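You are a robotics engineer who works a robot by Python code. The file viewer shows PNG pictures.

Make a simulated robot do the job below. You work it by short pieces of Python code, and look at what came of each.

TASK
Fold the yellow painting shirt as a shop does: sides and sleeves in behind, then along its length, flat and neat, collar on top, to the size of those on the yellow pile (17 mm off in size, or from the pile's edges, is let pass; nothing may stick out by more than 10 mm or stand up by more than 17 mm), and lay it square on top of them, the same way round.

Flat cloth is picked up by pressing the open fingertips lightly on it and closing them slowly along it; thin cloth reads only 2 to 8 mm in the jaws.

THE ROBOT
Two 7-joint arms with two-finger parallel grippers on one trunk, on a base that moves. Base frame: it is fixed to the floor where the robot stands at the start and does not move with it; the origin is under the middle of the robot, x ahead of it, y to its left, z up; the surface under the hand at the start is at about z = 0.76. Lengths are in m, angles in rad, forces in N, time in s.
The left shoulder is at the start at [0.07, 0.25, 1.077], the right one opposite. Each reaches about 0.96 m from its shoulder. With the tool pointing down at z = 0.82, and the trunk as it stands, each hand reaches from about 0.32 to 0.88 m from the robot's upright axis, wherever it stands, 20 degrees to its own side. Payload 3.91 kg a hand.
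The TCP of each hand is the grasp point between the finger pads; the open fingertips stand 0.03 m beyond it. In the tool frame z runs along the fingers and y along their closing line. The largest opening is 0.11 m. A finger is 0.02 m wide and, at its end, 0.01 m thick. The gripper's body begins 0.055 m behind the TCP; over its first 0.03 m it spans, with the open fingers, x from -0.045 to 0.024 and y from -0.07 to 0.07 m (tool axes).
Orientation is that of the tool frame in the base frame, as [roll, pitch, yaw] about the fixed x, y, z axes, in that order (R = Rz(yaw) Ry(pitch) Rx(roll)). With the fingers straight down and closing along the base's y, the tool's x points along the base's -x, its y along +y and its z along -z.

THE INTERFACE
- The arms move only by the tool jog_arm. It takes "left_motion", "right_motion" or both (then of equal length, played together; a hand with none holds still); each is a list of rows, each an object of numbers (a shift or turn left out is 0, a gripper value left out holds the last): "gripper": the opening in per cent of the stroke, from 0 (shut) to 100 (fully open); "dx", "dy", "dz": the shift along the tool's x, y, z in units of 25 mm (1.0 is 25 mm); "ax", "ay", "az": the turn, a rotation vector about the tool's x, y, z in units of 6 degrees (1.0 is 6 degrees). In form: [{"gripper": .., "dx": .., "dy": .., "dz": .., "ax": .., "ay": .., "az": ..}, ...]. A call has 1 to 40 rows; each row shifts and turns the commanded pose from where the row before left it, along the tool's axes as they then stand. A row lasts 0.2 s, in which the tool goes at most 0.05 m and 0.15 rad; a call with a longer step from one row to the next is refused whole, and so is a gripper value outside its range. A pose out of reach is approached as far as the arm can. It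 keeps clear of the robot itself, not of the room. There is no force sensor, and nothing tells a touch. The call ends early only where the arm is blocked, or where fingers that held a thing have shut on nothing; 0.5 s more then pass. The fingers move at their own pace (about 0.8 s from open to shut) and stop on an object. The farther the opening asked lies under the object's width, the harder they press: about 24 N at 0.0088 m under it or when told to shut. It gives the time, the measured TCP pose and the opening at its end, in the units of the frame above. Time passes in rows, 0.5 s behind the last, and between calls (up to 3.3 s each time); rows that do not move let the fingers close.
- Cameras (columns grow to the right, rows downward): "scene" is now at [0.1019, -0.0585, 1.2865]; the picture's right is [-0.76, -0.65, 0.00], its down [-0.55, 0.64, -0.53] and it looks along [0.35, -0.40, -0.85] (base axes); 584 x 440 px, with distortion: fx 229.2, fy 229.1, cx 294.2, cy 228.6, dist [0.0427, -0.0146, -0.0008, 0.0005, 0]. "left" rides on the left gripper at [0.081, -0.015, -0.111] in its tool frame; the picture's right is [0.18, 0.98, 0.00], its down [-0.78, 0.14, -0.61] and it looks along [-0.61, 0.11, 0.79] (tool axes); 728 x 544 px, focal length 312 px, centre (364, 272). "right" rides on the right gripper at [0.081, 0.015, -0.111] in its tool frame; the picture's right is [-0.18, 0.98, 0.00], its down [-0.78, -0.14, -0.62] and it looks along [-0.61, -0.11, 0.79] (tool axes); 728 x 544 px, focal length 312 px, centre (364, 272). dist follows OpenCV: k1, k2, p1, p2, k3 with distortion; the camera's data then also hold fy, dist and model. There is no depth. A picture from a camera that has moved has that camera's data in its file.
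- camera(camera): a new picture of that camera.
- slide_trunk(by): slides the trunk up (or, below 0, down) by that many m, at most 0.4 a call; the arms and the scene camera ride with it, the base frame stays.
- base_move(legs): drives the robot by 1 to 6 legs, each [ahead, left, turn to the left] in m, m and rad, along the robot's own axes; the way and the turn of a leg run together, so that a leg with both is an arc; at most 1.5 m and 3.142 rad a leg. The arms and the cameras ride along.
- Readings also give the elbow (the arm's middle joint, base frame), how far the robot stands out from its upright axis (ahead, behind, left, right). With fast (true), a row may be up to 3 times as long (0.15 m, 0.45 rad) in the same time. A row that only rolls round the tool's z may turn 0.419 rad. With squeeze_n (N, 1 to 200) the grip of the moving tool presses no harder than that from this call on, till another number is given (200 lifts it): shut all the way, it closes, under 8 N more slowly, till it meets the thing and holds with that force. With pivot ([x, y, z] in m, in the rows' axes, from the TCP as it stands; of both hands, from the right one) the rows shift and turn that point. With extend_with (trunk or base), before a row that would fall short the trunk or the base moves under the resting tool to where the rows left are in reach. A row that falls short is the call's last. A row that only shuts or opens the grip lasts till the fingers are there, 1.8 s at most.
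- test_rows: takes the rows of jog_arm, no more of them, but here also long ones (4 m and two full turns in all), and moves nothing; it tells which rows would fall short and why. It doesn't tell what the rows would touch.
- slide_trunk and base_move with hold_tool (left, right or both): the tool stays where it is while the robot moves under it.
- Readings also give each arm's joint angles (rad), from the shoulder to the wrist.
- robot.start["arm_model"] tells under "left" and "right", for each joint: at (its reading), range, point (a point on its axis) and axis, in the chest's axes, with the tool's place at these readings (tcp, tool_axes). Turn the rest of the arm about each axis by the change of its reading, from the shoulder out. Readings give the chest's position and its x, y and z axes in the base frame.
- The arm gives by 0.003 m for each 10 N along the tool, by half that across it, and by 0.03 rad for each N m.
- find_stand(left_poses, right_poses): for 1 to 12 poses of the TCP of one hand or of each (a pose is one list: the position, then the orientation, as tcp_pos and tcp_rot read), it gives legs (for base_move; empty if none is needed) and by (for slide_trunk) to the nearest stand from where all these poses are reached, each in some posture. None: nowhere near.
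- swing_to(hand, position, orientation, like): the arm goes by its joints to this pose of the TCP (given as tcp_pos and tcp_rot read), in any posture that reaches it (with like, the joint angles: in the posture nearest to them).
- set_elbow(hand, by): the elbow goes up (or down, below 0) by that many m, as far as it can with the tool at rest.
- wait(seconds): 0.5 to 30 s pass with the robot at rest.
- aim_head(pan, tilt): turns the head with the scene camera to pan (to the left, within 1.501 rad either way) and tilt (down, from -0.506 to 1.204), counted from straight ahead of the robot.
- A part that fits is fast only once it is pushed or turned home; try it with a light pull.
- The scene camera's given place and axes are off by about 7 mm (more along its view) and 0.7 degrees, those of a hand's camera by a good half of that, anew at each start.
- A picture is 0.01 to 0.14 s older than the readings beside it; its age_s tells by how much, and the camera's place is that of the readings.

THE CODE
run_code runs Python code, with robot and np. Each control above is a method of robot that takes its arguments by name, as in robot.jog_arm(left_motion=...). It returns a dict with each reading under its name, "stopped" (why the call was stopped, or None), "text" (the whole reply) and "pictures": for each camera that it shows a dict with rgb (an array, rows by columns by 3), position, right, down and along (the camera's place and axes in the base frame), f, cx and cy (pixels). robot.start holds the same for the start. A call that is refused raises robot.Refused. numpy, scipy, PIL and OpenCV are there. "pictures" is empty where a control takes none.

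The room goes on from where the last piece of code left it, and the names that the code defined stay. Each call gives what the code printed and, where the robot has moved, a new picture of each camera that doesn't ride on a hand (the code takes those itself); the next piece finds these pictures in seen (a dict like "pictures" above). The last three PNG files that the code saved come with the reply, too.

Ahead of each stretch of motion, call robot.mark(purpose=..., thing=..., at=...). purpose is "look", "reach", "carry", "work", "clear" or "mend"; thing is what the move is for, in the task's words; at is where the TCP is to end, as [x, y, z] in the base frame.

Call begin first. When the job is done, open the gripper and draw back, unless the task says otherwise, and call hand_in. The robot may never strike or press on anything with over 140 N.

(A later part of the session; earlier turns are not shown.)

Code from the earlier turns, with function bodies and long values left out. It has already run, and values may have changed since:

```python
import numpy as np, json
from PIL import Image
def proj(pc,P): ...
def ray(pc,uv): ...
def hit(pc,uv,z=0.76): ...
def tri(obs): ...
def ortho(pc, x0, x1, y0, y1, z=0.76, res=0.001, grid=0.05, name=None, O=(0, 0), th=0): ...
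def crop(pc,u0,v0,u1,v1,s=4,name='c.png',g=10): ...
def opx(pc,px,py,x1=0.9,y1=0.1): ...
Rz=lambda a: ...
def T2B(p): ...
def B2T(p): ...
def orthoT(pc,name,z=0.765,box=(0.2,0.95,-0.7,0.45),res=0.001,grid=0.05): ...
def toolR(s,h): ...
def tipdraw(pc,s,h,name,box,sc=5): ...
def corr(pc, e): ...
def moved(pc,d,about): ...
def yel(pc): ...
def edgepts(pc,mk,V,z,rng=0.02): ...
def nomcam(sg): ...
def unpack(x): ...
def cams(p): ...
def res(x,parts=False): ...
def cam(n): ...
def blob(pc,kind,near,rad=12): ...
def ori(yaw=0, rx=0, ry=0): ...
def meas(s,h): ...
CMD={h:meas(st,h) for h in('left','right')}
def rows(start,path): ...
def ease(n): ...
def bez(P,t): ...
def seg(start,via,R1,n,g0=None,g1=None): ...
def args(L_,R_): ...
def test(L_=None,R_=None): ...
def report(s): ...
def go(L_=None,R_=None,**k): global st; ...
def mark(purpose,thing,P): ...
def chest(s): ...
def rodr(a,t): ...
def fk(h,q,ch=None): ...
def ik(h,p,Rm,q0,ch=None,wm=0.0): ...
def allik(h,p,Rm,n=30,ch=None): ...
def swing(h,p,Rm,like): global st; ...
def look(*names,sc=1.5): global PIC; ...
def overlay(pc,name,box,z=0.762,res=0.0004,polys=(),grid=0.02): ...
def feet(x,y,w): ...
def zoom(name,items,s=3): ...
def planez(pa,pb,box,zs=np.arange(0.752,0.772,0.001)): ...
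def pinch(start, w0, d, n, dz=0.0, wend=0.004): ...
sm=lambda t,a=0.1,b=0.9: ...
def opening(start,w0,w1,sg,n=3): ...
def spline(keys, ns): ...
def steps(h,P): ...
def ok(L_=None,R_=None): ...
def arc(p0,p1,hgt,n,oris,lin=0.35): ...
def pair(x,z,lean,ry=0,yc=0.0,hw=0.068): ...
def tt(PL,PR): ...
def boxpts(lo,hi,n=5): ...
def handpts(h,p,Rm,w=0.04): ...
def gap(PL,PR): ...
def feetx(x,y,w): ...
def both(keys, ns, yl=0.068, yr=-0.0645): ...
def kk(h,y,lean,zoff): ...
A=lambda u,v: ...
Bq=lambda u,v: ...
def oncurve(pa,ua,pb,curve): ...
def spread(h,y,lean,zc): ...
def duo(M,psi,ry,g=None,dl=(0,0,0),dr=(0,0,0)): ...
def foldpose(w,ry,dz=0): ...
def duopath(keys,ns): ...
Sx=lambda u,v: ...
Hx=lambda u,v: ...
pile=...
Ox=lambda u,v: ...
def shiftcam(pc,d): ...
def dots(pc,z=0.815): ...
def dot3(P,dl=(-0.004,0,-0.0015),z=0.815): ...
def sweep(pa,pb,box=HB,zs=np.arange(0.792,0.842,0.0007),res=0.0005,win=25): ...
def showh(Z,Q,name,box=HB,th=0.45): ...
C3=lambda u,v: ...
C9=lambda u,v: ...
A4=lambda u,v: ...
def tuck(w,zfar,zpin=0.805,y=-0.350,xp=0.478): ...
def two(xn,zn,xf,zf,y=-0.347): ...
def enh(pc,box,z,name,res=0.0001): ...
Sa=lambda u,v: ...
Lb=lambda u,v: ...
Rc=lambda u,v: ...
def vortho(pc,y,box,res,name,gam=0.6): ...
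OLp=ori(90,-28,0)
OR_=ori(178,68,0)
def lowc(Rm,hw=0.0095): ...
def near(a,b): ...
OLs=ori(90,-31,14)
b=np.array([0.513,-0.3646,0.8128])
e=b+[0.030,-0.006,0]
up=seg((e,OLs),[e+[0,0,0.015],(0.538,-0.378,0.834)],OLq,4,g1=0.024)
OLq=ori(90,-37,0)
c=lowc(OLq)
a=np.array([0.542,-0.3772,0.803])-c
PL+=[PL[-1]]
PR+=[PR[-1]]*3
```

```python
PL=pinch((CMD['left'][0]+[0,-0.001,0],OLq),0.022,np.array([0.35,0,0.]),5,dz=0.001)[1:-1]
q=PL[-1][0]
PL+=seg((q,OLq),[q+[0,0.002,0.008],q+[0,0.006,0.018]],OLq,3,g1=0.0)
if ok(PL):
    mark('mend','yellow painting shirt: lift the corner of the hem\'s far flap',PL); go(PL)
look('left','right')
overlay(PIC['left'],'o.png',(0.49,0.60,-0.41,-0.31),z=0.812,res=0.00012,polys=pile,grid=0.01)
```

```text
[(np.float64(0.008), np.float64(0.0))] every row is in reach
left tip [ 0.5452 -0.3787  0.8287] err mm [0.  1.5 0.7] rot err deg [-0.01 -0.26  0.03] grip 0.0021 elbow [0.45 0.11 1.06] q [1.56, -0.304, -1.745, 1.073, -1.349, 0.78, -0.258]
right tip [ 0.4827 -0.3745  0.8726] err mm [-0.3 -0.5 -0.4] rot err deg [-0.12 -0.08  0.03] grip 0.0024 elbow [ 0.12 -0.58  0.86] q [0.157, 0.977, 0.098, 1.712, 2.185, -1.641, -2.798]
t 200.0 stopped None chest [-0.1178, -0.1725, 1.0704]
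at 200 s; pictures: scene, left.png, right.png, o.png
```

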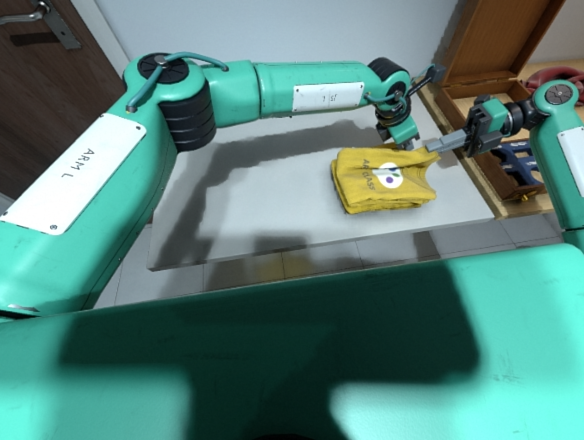

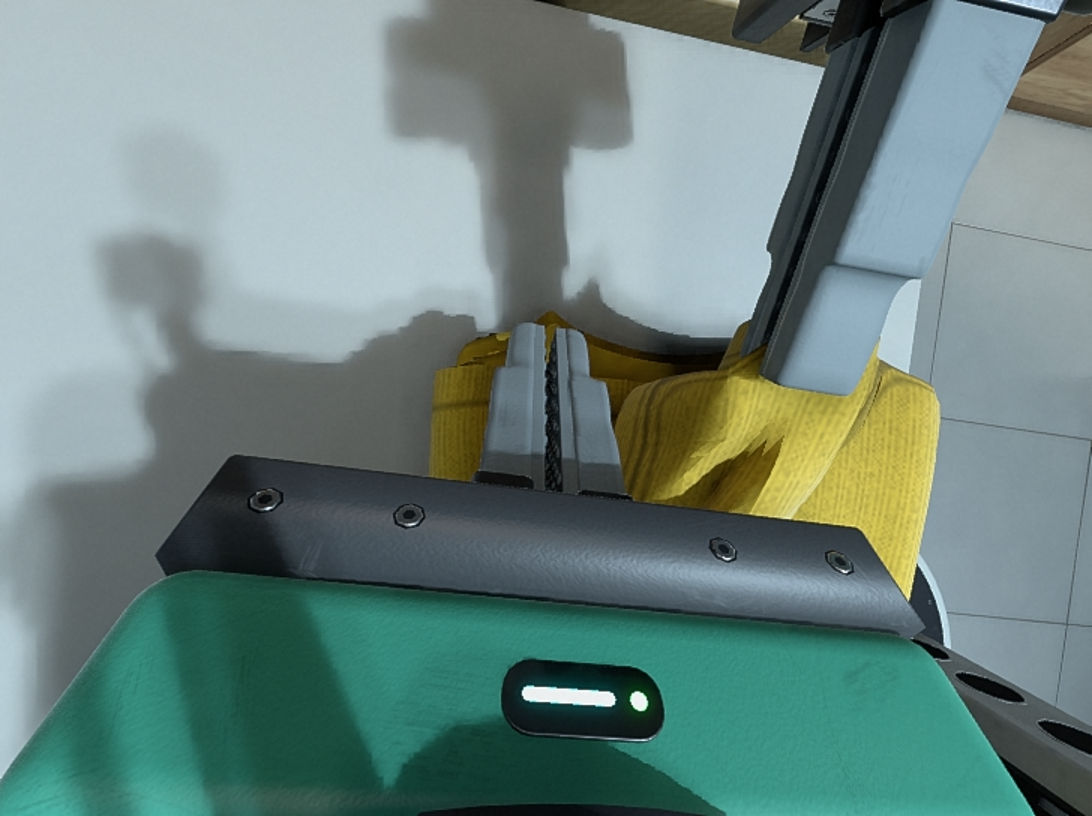

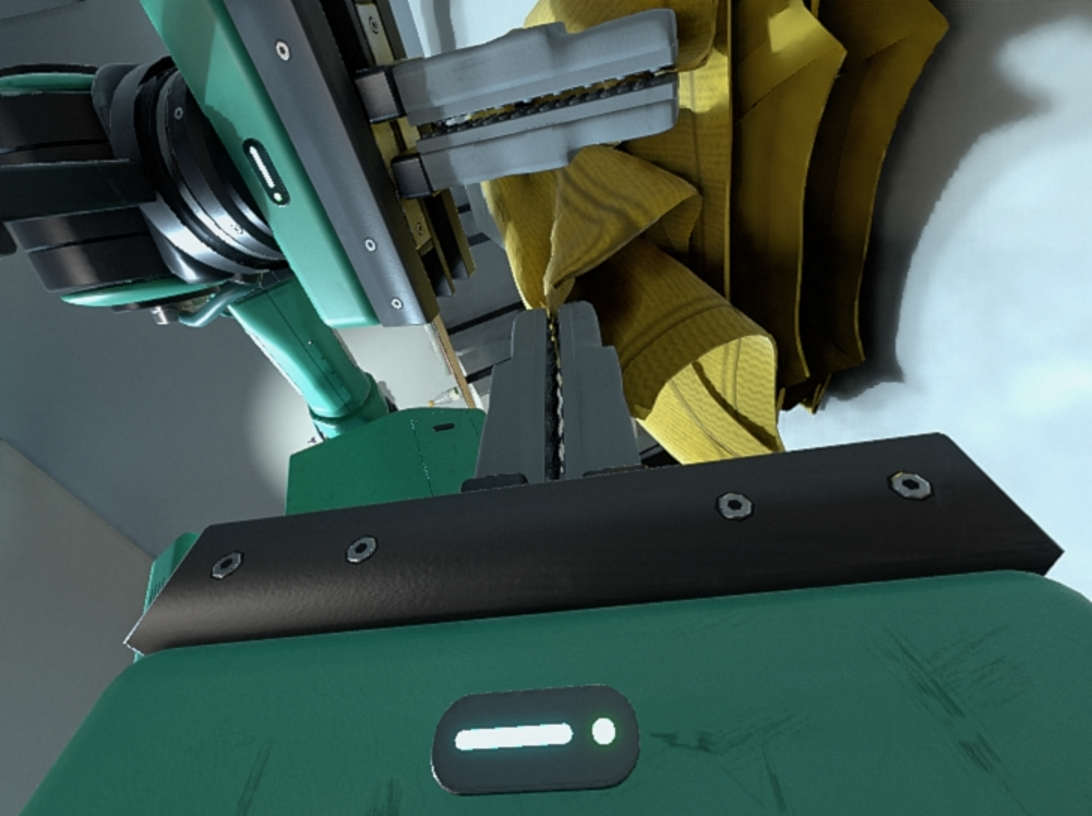

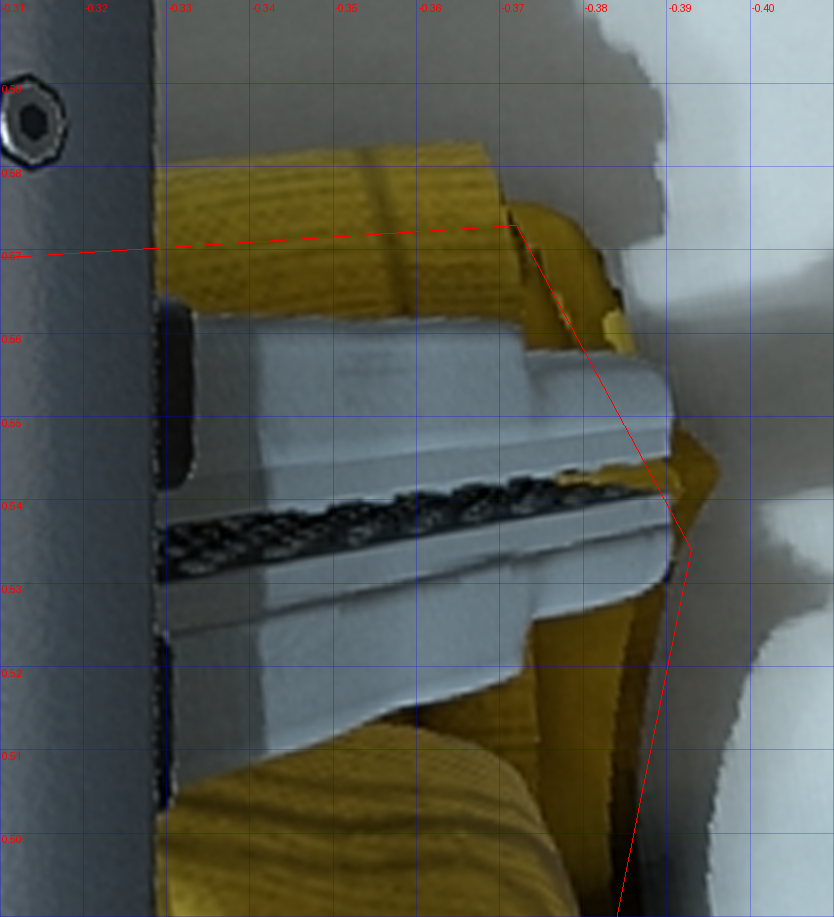

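```python
PL=seg(CMD['left'],[(0.532,-0.377,0.833),(0.515,-0.375,0.828),(0.510,-0.375,0.820)],OLq,7,g1=0.0)
print([near(p,CMD['right'])[0] for p in PL])
if ok(PL):
    mark('mend','yellow painting shirt: lay the hem\'s far flap farther in',PL); go(PL)
look('left','right')
overlay(PIC['left'],'o.png',(0.47,0.60,-0.41,-0.29),z=0.812,res=0.00014,polys=pile,grid=0.01)
```

```text
[0.025, 0.023, 0.017, 0.013, 0.013, 0.014, 0.015]
[(np.float64(0.007), np.float64(0.0))] every row is in reach
left tip [ 0.5093 -0.3736  0.8202] err mm [-0.7  1.4  0.2] rot err deg [-0.01 -0.26  0.03] grip 0.0021 elbow [0.46 0.12 1.07] q [1.588, -0.281, -1.794, 1.213, -1.414, 0.717, -0.11]
right tip [ 0.4826 -0.3744  0.8725] err mm [-0.4 -0.4 -0.5] rot err deg [-0.12 -0.08  0.03] grip 0.0024 elbow [ 0.12 -0.58  0.86] q [0.157, 0.977, 0.096, 1.71, 2.183, -1.641, -2.798]
t 202.0 stopped None chest [-0.1179, -0.1724, 1.0704]
at 202 s; pictures: scene, left.png, right.png, o.png
```

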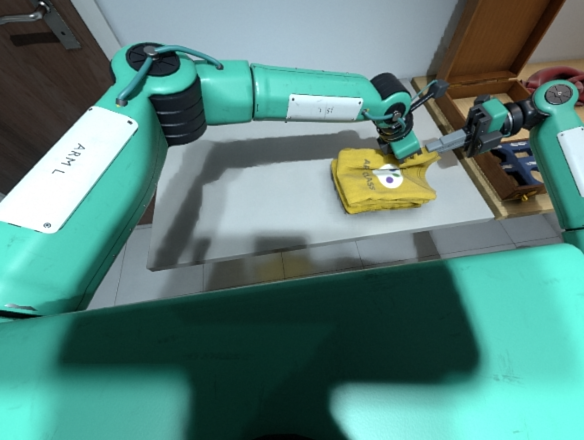

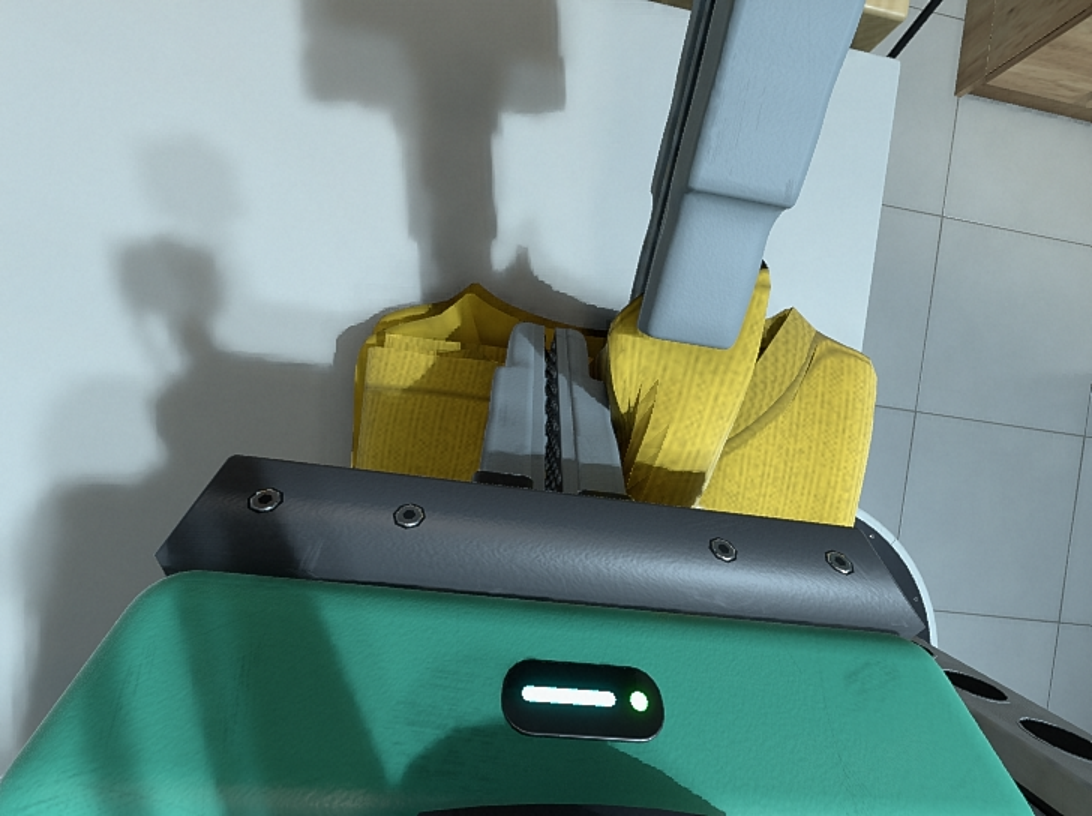

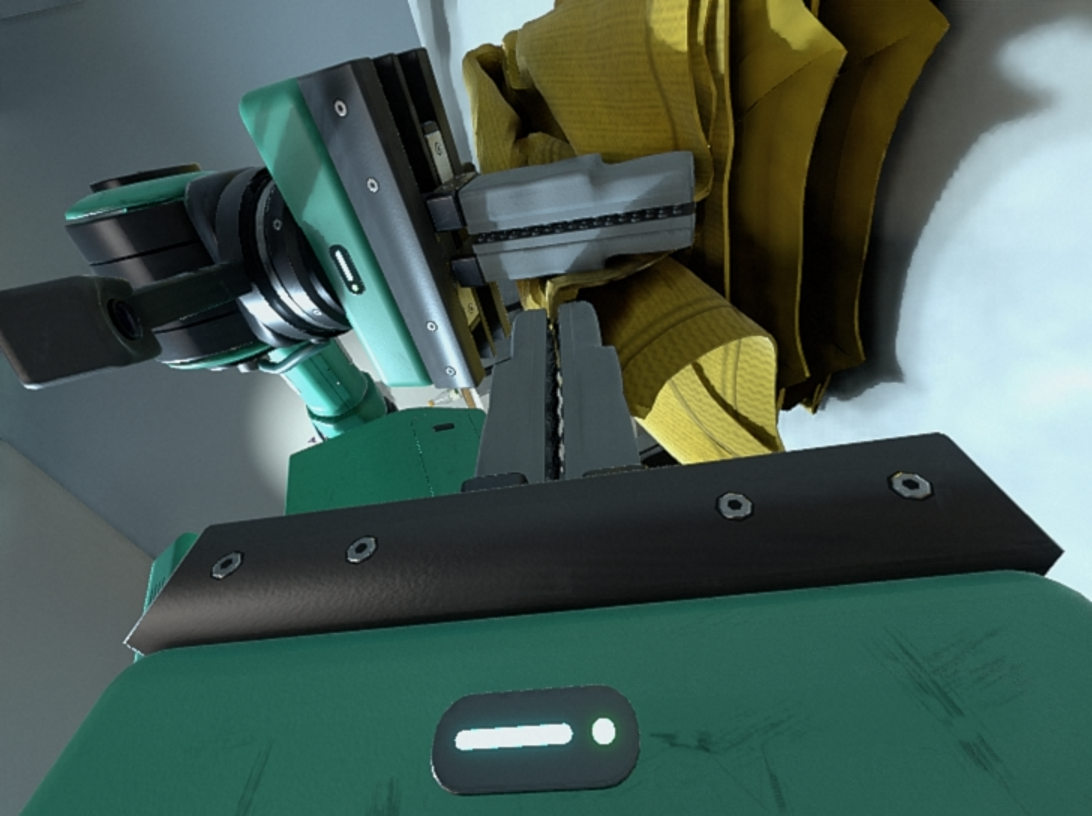

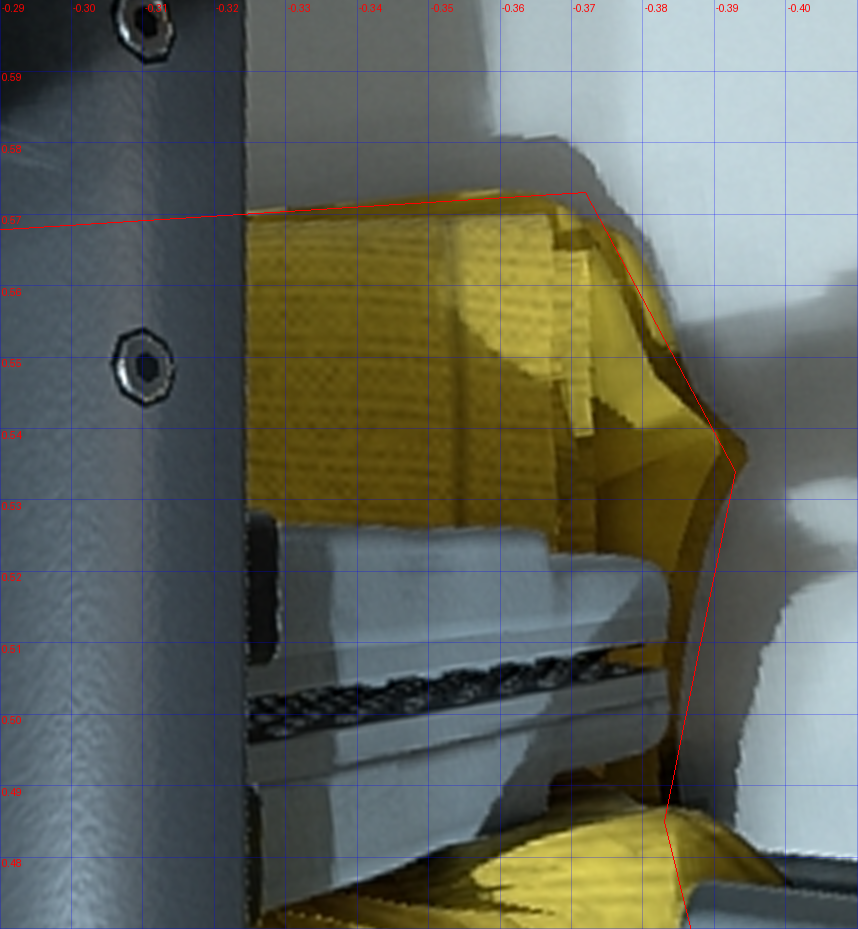

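```python
q=np.array([0.510,-0.376,0.8155])
PL=[(q,OLq,0.0),(q+[-0.002,0,0],OLq,0.008),(q+[-0.004,0,0.001],OLq,0.014),(q+[-0.004,0,0.004],OLq,0.014)]
PL+=seg((PL[-1][0],OLq),[(0.507,-0.372,0.835),(0.55,-0.36,0.85),(0.60,-0.345,0.875)],OLp,7,g1=0.014)
print([near(p,CMD['right'])[0] for p in PL])
if ok(PL):
    mark('clear','yellow painting shirt: the hem\'s far flap',PL); go(PL)
look('left','right')
overlay(PIC['left'],'o.png',(0.46,0.61,-0.41,-0.25),z=0.81,res=0.00018,polys=pile,grid=0.01)
```

```text
[0.018, 0.018, 0.017, 0.015, 0.013, 0.014, 0.016, 0.032, 0.053, 0.072, 0.086]
[(np.float64(0.025), np.float64(0.029))] every row is in reach
left tip [ 0.5987 -0.3444  0.8758] err mm [-1.3  0.6  0.8] rot err deg [-0.25 -0.08 -0.01] grip 0.0136 elbow [0.45 0.1  1.09] q [1.639, -0.33, -1.684, 0.887, -1.25, 1.044, -0.407]
right tip [ 0.4827 -0.3745  0.8726] err mm [-0.3 -0.5 -0.4] rot err deg [-0.12 -0.08  0.03] grip 0.0024 elbow [ 0.12 -0.58  0.86] q [0.157, 0.977, 0.098, 1.712, 2.185, -1.641, -2.798]
t 204.7 stopped None chest [-0.1178, -0.1725, 1.0704]
at 205 s; pictures: scene, left.png, right.png, o.png
```

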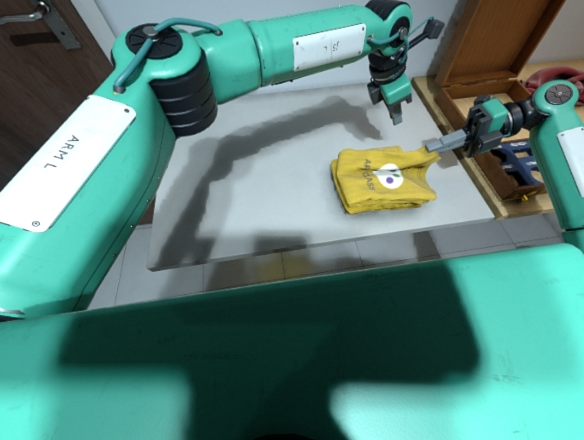

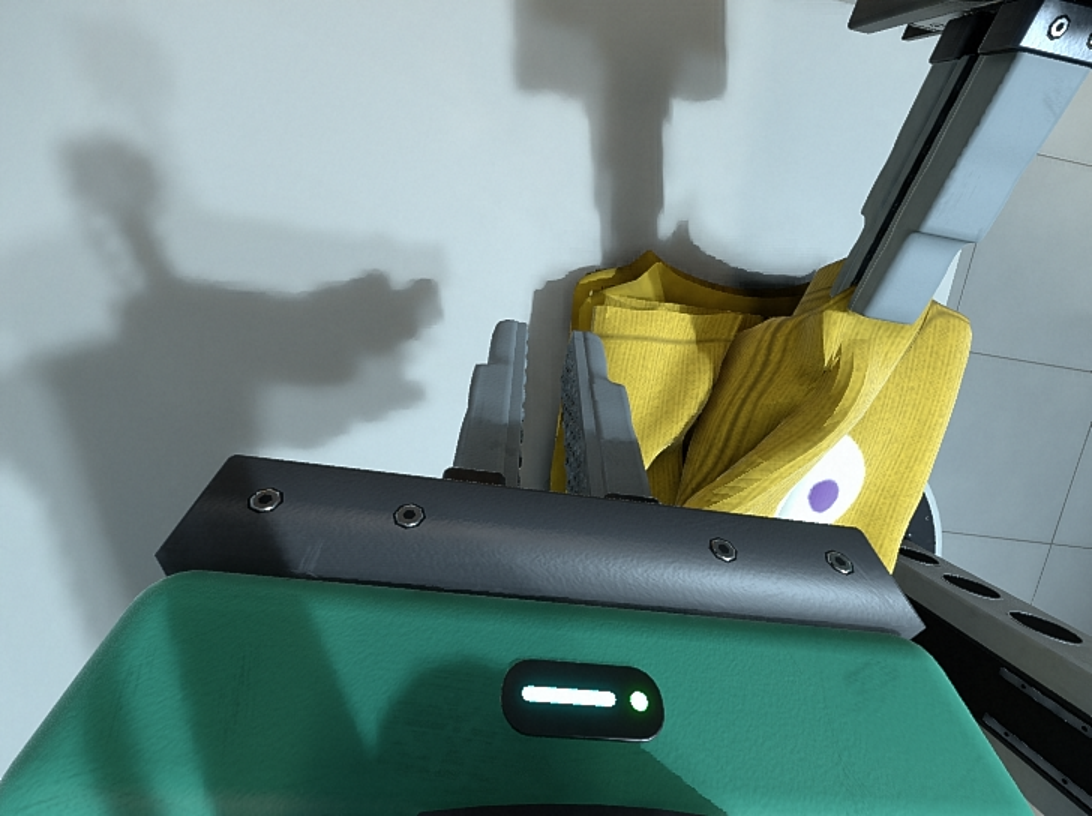

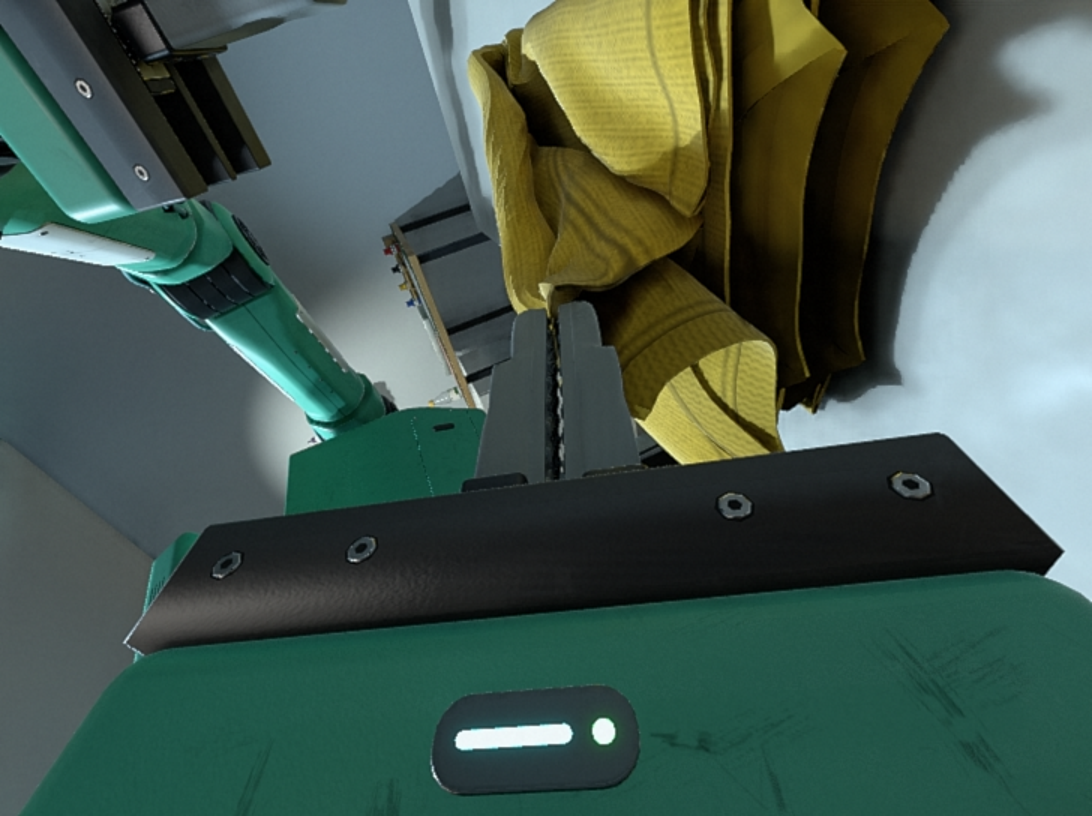

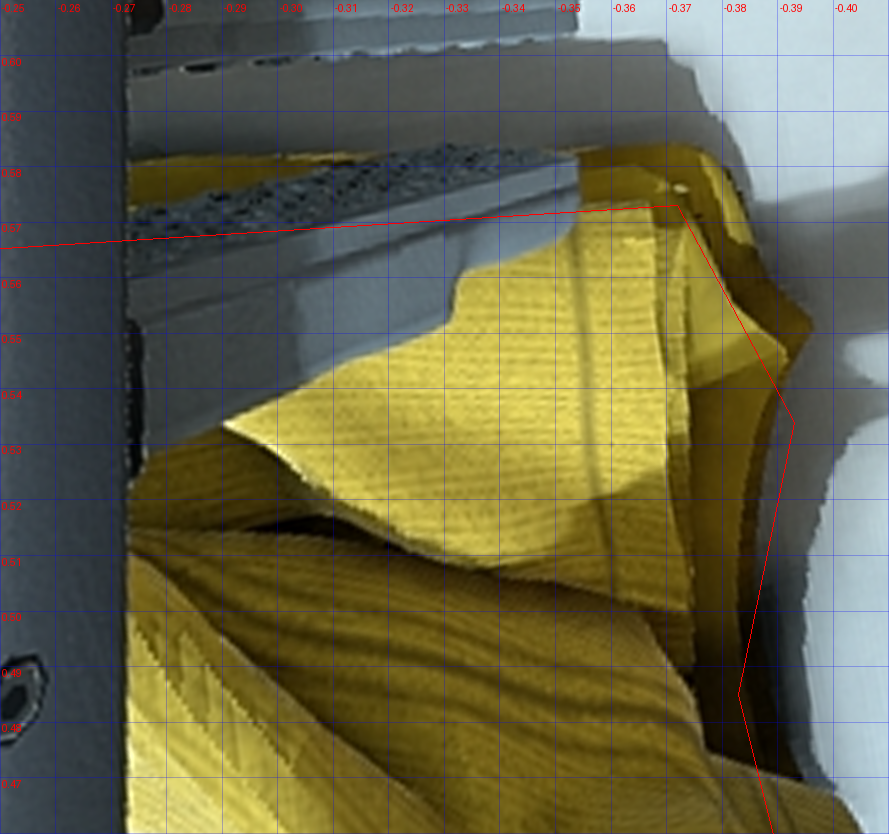

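```python
crop(PIC['scene'],315,130,455,230,s=7,name='c.png',g=0)
vortho(PIC['right'],-0.32,(0.46,0.58,0.78,0.89),0.00013,'v.png',gam=0.7)
```

```text
at 205 s; pictures: c.png, v.png
```

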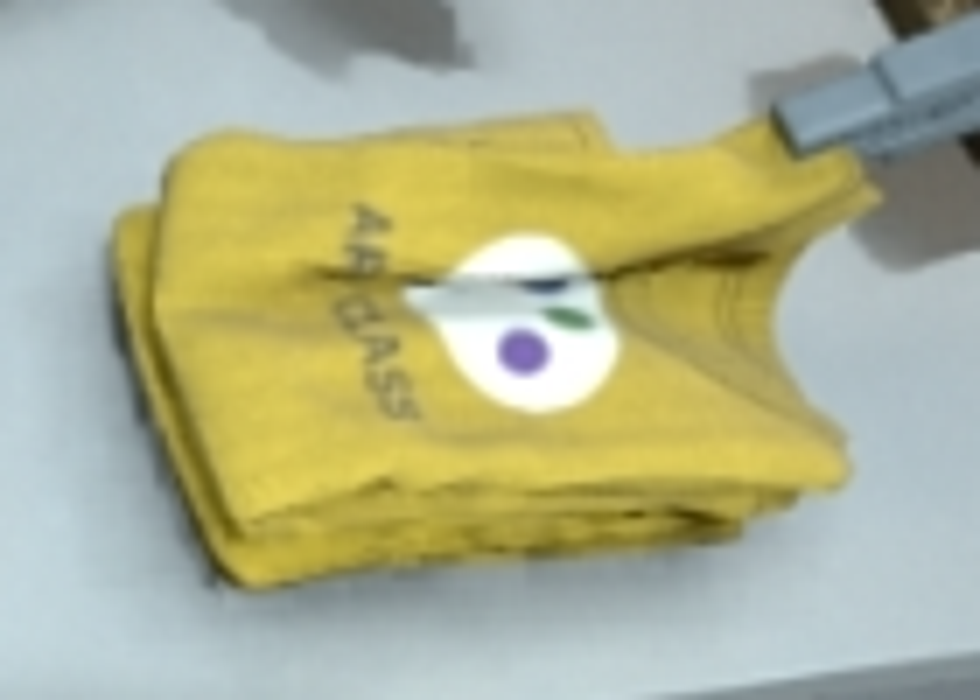

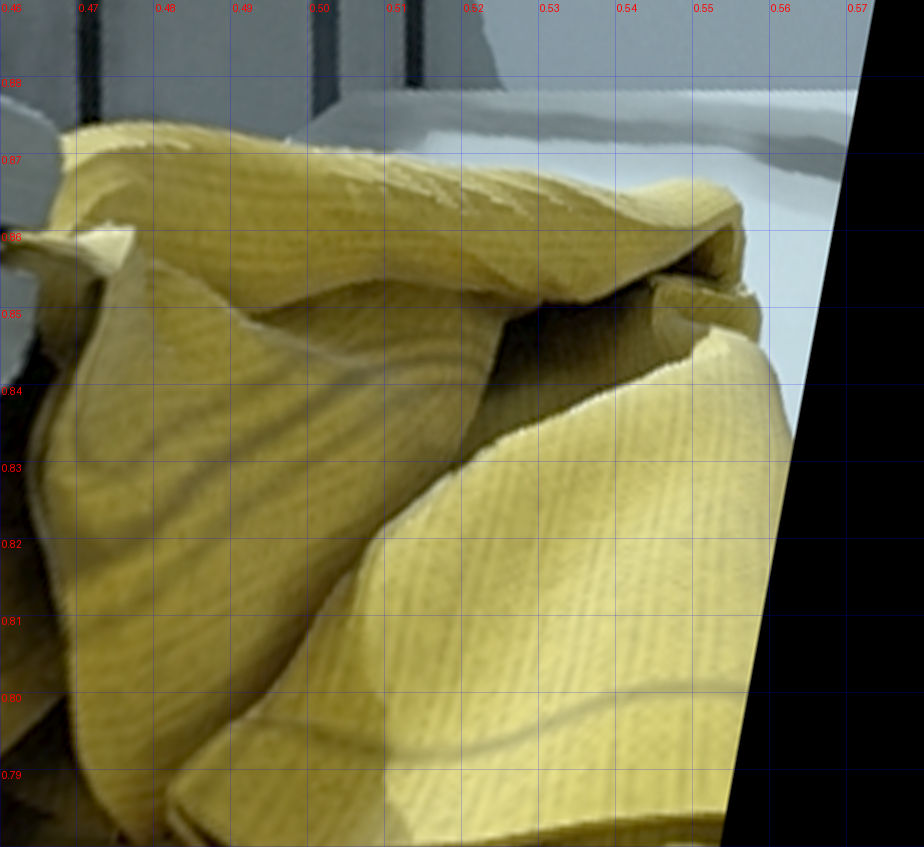

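```python
PR=seg(CMD['right'],[(0.488,-0.366,0.895),(0.505,-0.360,0.905)],OR_,5,g1=0.0)
print([near(CMD['left'],p)[0] for p in PR])
if ok(None,PR):
    mark('mend','yellow painting shirt: far shoulder',PR); go(None,PR)
look('left','right')
overlay(PIC['left'],'o.png',(0.46,0.61,-0.41,-0.25),z=0.81,res=0.00018,polys=pile,grid=0.01)
```

```text
[0.08, 0.07, 0.06, 0.051, 0.046]
[(np.float64(0.011), np.float64(0.0))] every row is in reach
left tip [ 0.5987 -0.3444  0.8755] err mm [-1.3  0.6  0.5] rot err deg [-0.25 -0.08 -0.01] grip 0.0136 elbow [0.45 0.1  1.1 ] q [1.63, -0.33, -1.691, 0.888, -1.255, 1.035, -0.407]
right tip [ 0.5052 -0.3606  0.9051] err mm [ 0.2 -0.6  0.1] rot err deg [-0.17 -0.08  0.03] grip 0.0024 elbow [ 0.15 -0.57  0.86] q [0.291, 0.963, 0.024, 1.696, 2.175, -1.641, -2.726]
t 209.6 stopped None chest [-0.1176, -0.1725, 1.0764]
at 210 s; pictures: scene, left.png, right.png, o.png
```

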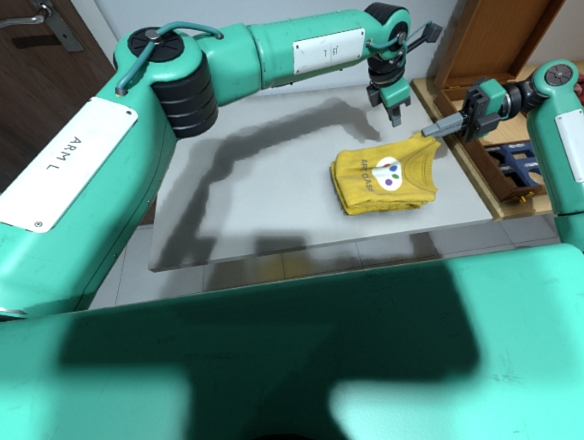

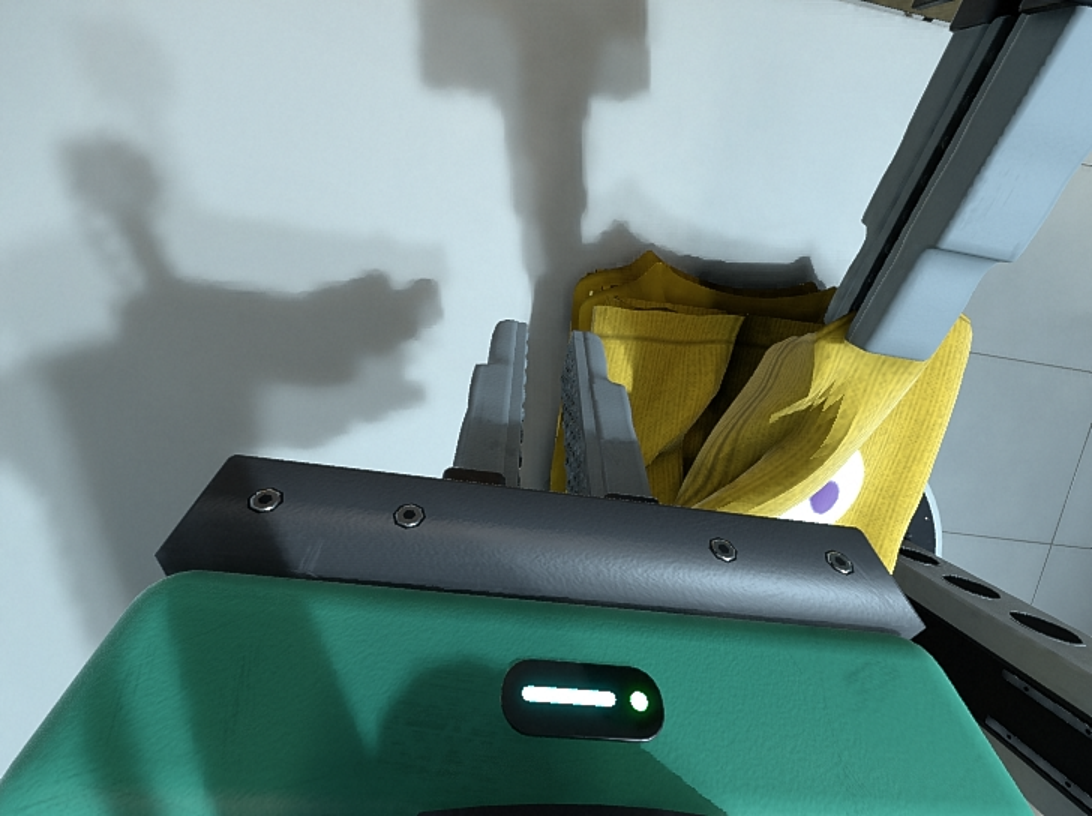

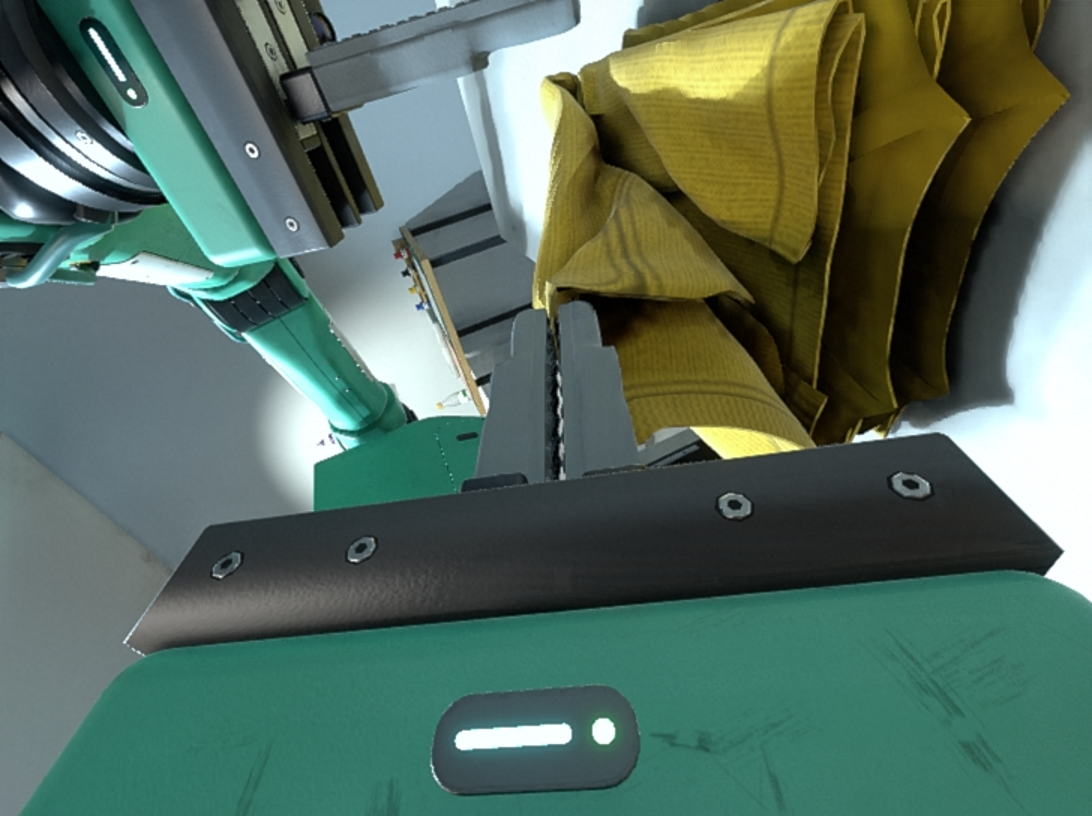

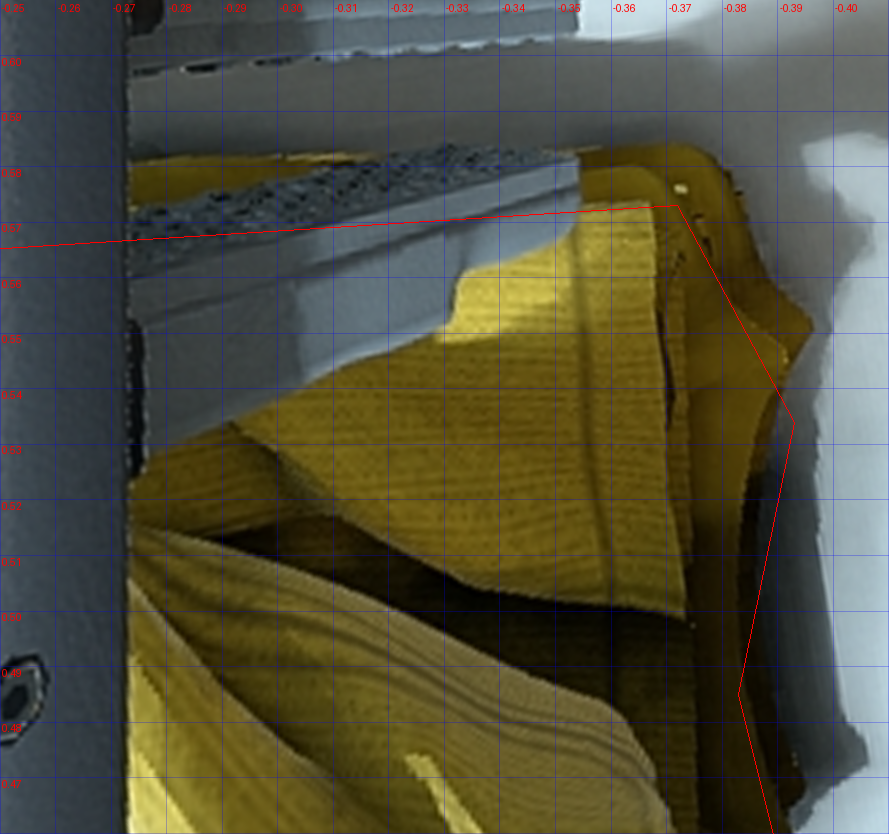

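```python
def mk(pc,box,s,name):
    u0,v0,u1,v1=box; crop(pc,u0,v0,u1,v1,s=s,name=name,g=10)
    im=np.array(Image.open(name)).astype(float); Image.fromarray((255*(im/255)**0.6).astype(np.uint8)).save(name)
mk(PIC['left'],(370,180,530,350),6,'a.png'); mk(PIC['right'],(360,0,600,200),4,'b.png')
```

```text
at 210 s; pictures: a.png, b.png
```

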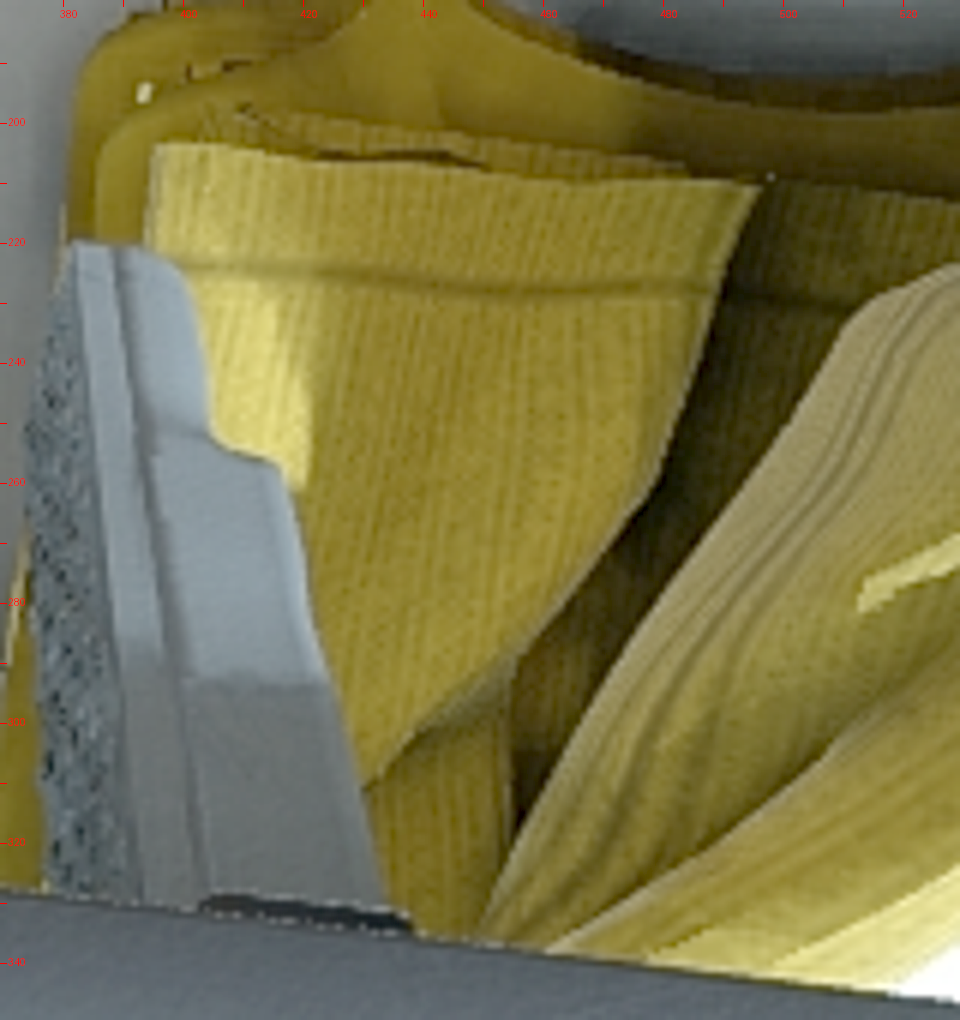

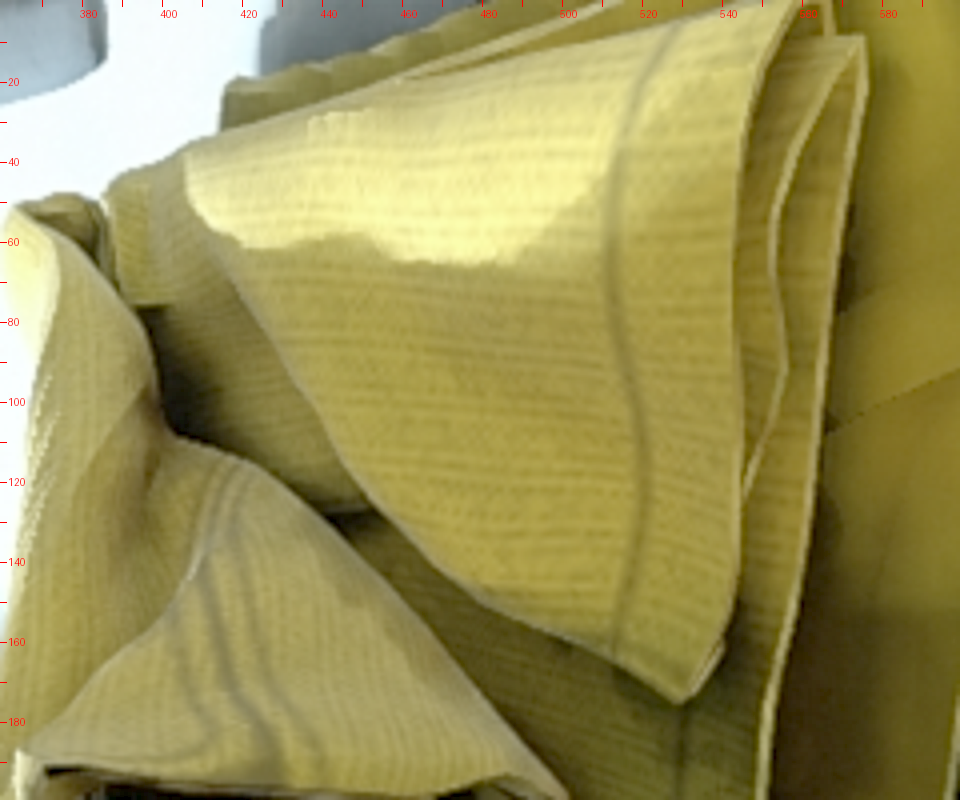

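```python
Rl=np.array([(529.5,175),(512,163.5),(480,150),(462,136),(448,119),(435,97),(421,72),(409,56),(405,40)],float)
Rl=np.concatenate([np.linspace(a,b,20) for a,b in zip(Rl[:-1],Rl[1:])])
for uv in[(496,210.5),(489,228),(478,262),(466,277),(455,290),(442,300),(431,311)]:
    best=min((tri([(PIC['left'],np.array(uv,float)),(PIC['right'],r)]) for r in Rl),key=lambda t:sum(t[1]))
    print(uv,B2T(best[0]).round(4),np.round(best[1],1))
print(B2T(tri([(PIC['left'],np.array((498,209.))),(PIC['right'],np.array((552,172.)))])[0]))
```

```text
(496, 210.5) [ 0.5112 -0.3706  0.8349] [0. 0.]
(489, 228) [ 0.5169 -0.3584  0.8418] [0. 0.]
(478, 262) [ 0.5154 -0.3354  0.8333] [0.1 0.1]
(466, 277) [ 0.5223 -0.3243  0.8347] [0.1 0.1]
(455, 290) [ 0.5278 -0.3144  0.8339] [0. 0.]
(442, 300) [ 0.5354 -0.3063  0.8341] [0.2 0.2]
(431, 311) [ 0.5414 -0.2975  0.8331] [0.1 0.2]
[ 0.5004 -0.3741  0.8142]
at 210 s; pictures: none, as the robot has not moved
```

```python
PR=seg(CMD['right'],[(0.525,-0.364,0.888),(0.556,-0.371,0.865),(0.560,-0.373,0.831)],OR_,9,g1=0.0)
print([near(CMD['left'],p)[0] for p in PR])
if ok(None,PR):
    mark('mend','yellow painting shirt: lay the far shoulder back',PR); go(None,PR)
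look('left','right')
vortho(PIC['right'],-0.368,(0.51,0.61,0.78,0.87),0.0001,'v.png')
```

```text
[0.049, 0.053, 0.046, 0.036, 0.027, 0.019, 0.019, 0.025, 0.031]
[(np.float64(0.014), np.float64(0.0))] every row is in reach
left tip [ 0.5987 -0.3444  0.8756] err mm [-1.3  0.6  0.6] rot err deg [-0.25 -0.08 -0.01] grip 0.0136 elbow [0.45 0.1  1.1 ] q [1.63, -0.33, -1.691, 0.888, -1.255, 1.033, -0.407]
right tip [ 0.5601 -0.3729  0.8304] err mm [ 0.1  0.1 -0.6] rot err deg [-0.17 -0.08  0.14] grip 0.0024 elbow [ 0.19 -0.55  0.84] q [0.415, 0.855, -0.12, 1.436, 2.054, -1.693, -2.904]
t 211.9 stopped None chest [-0.1175, -0.1725, 1.0769]
at 212 s; pictures: scene, left.png, right.png, v.png
```

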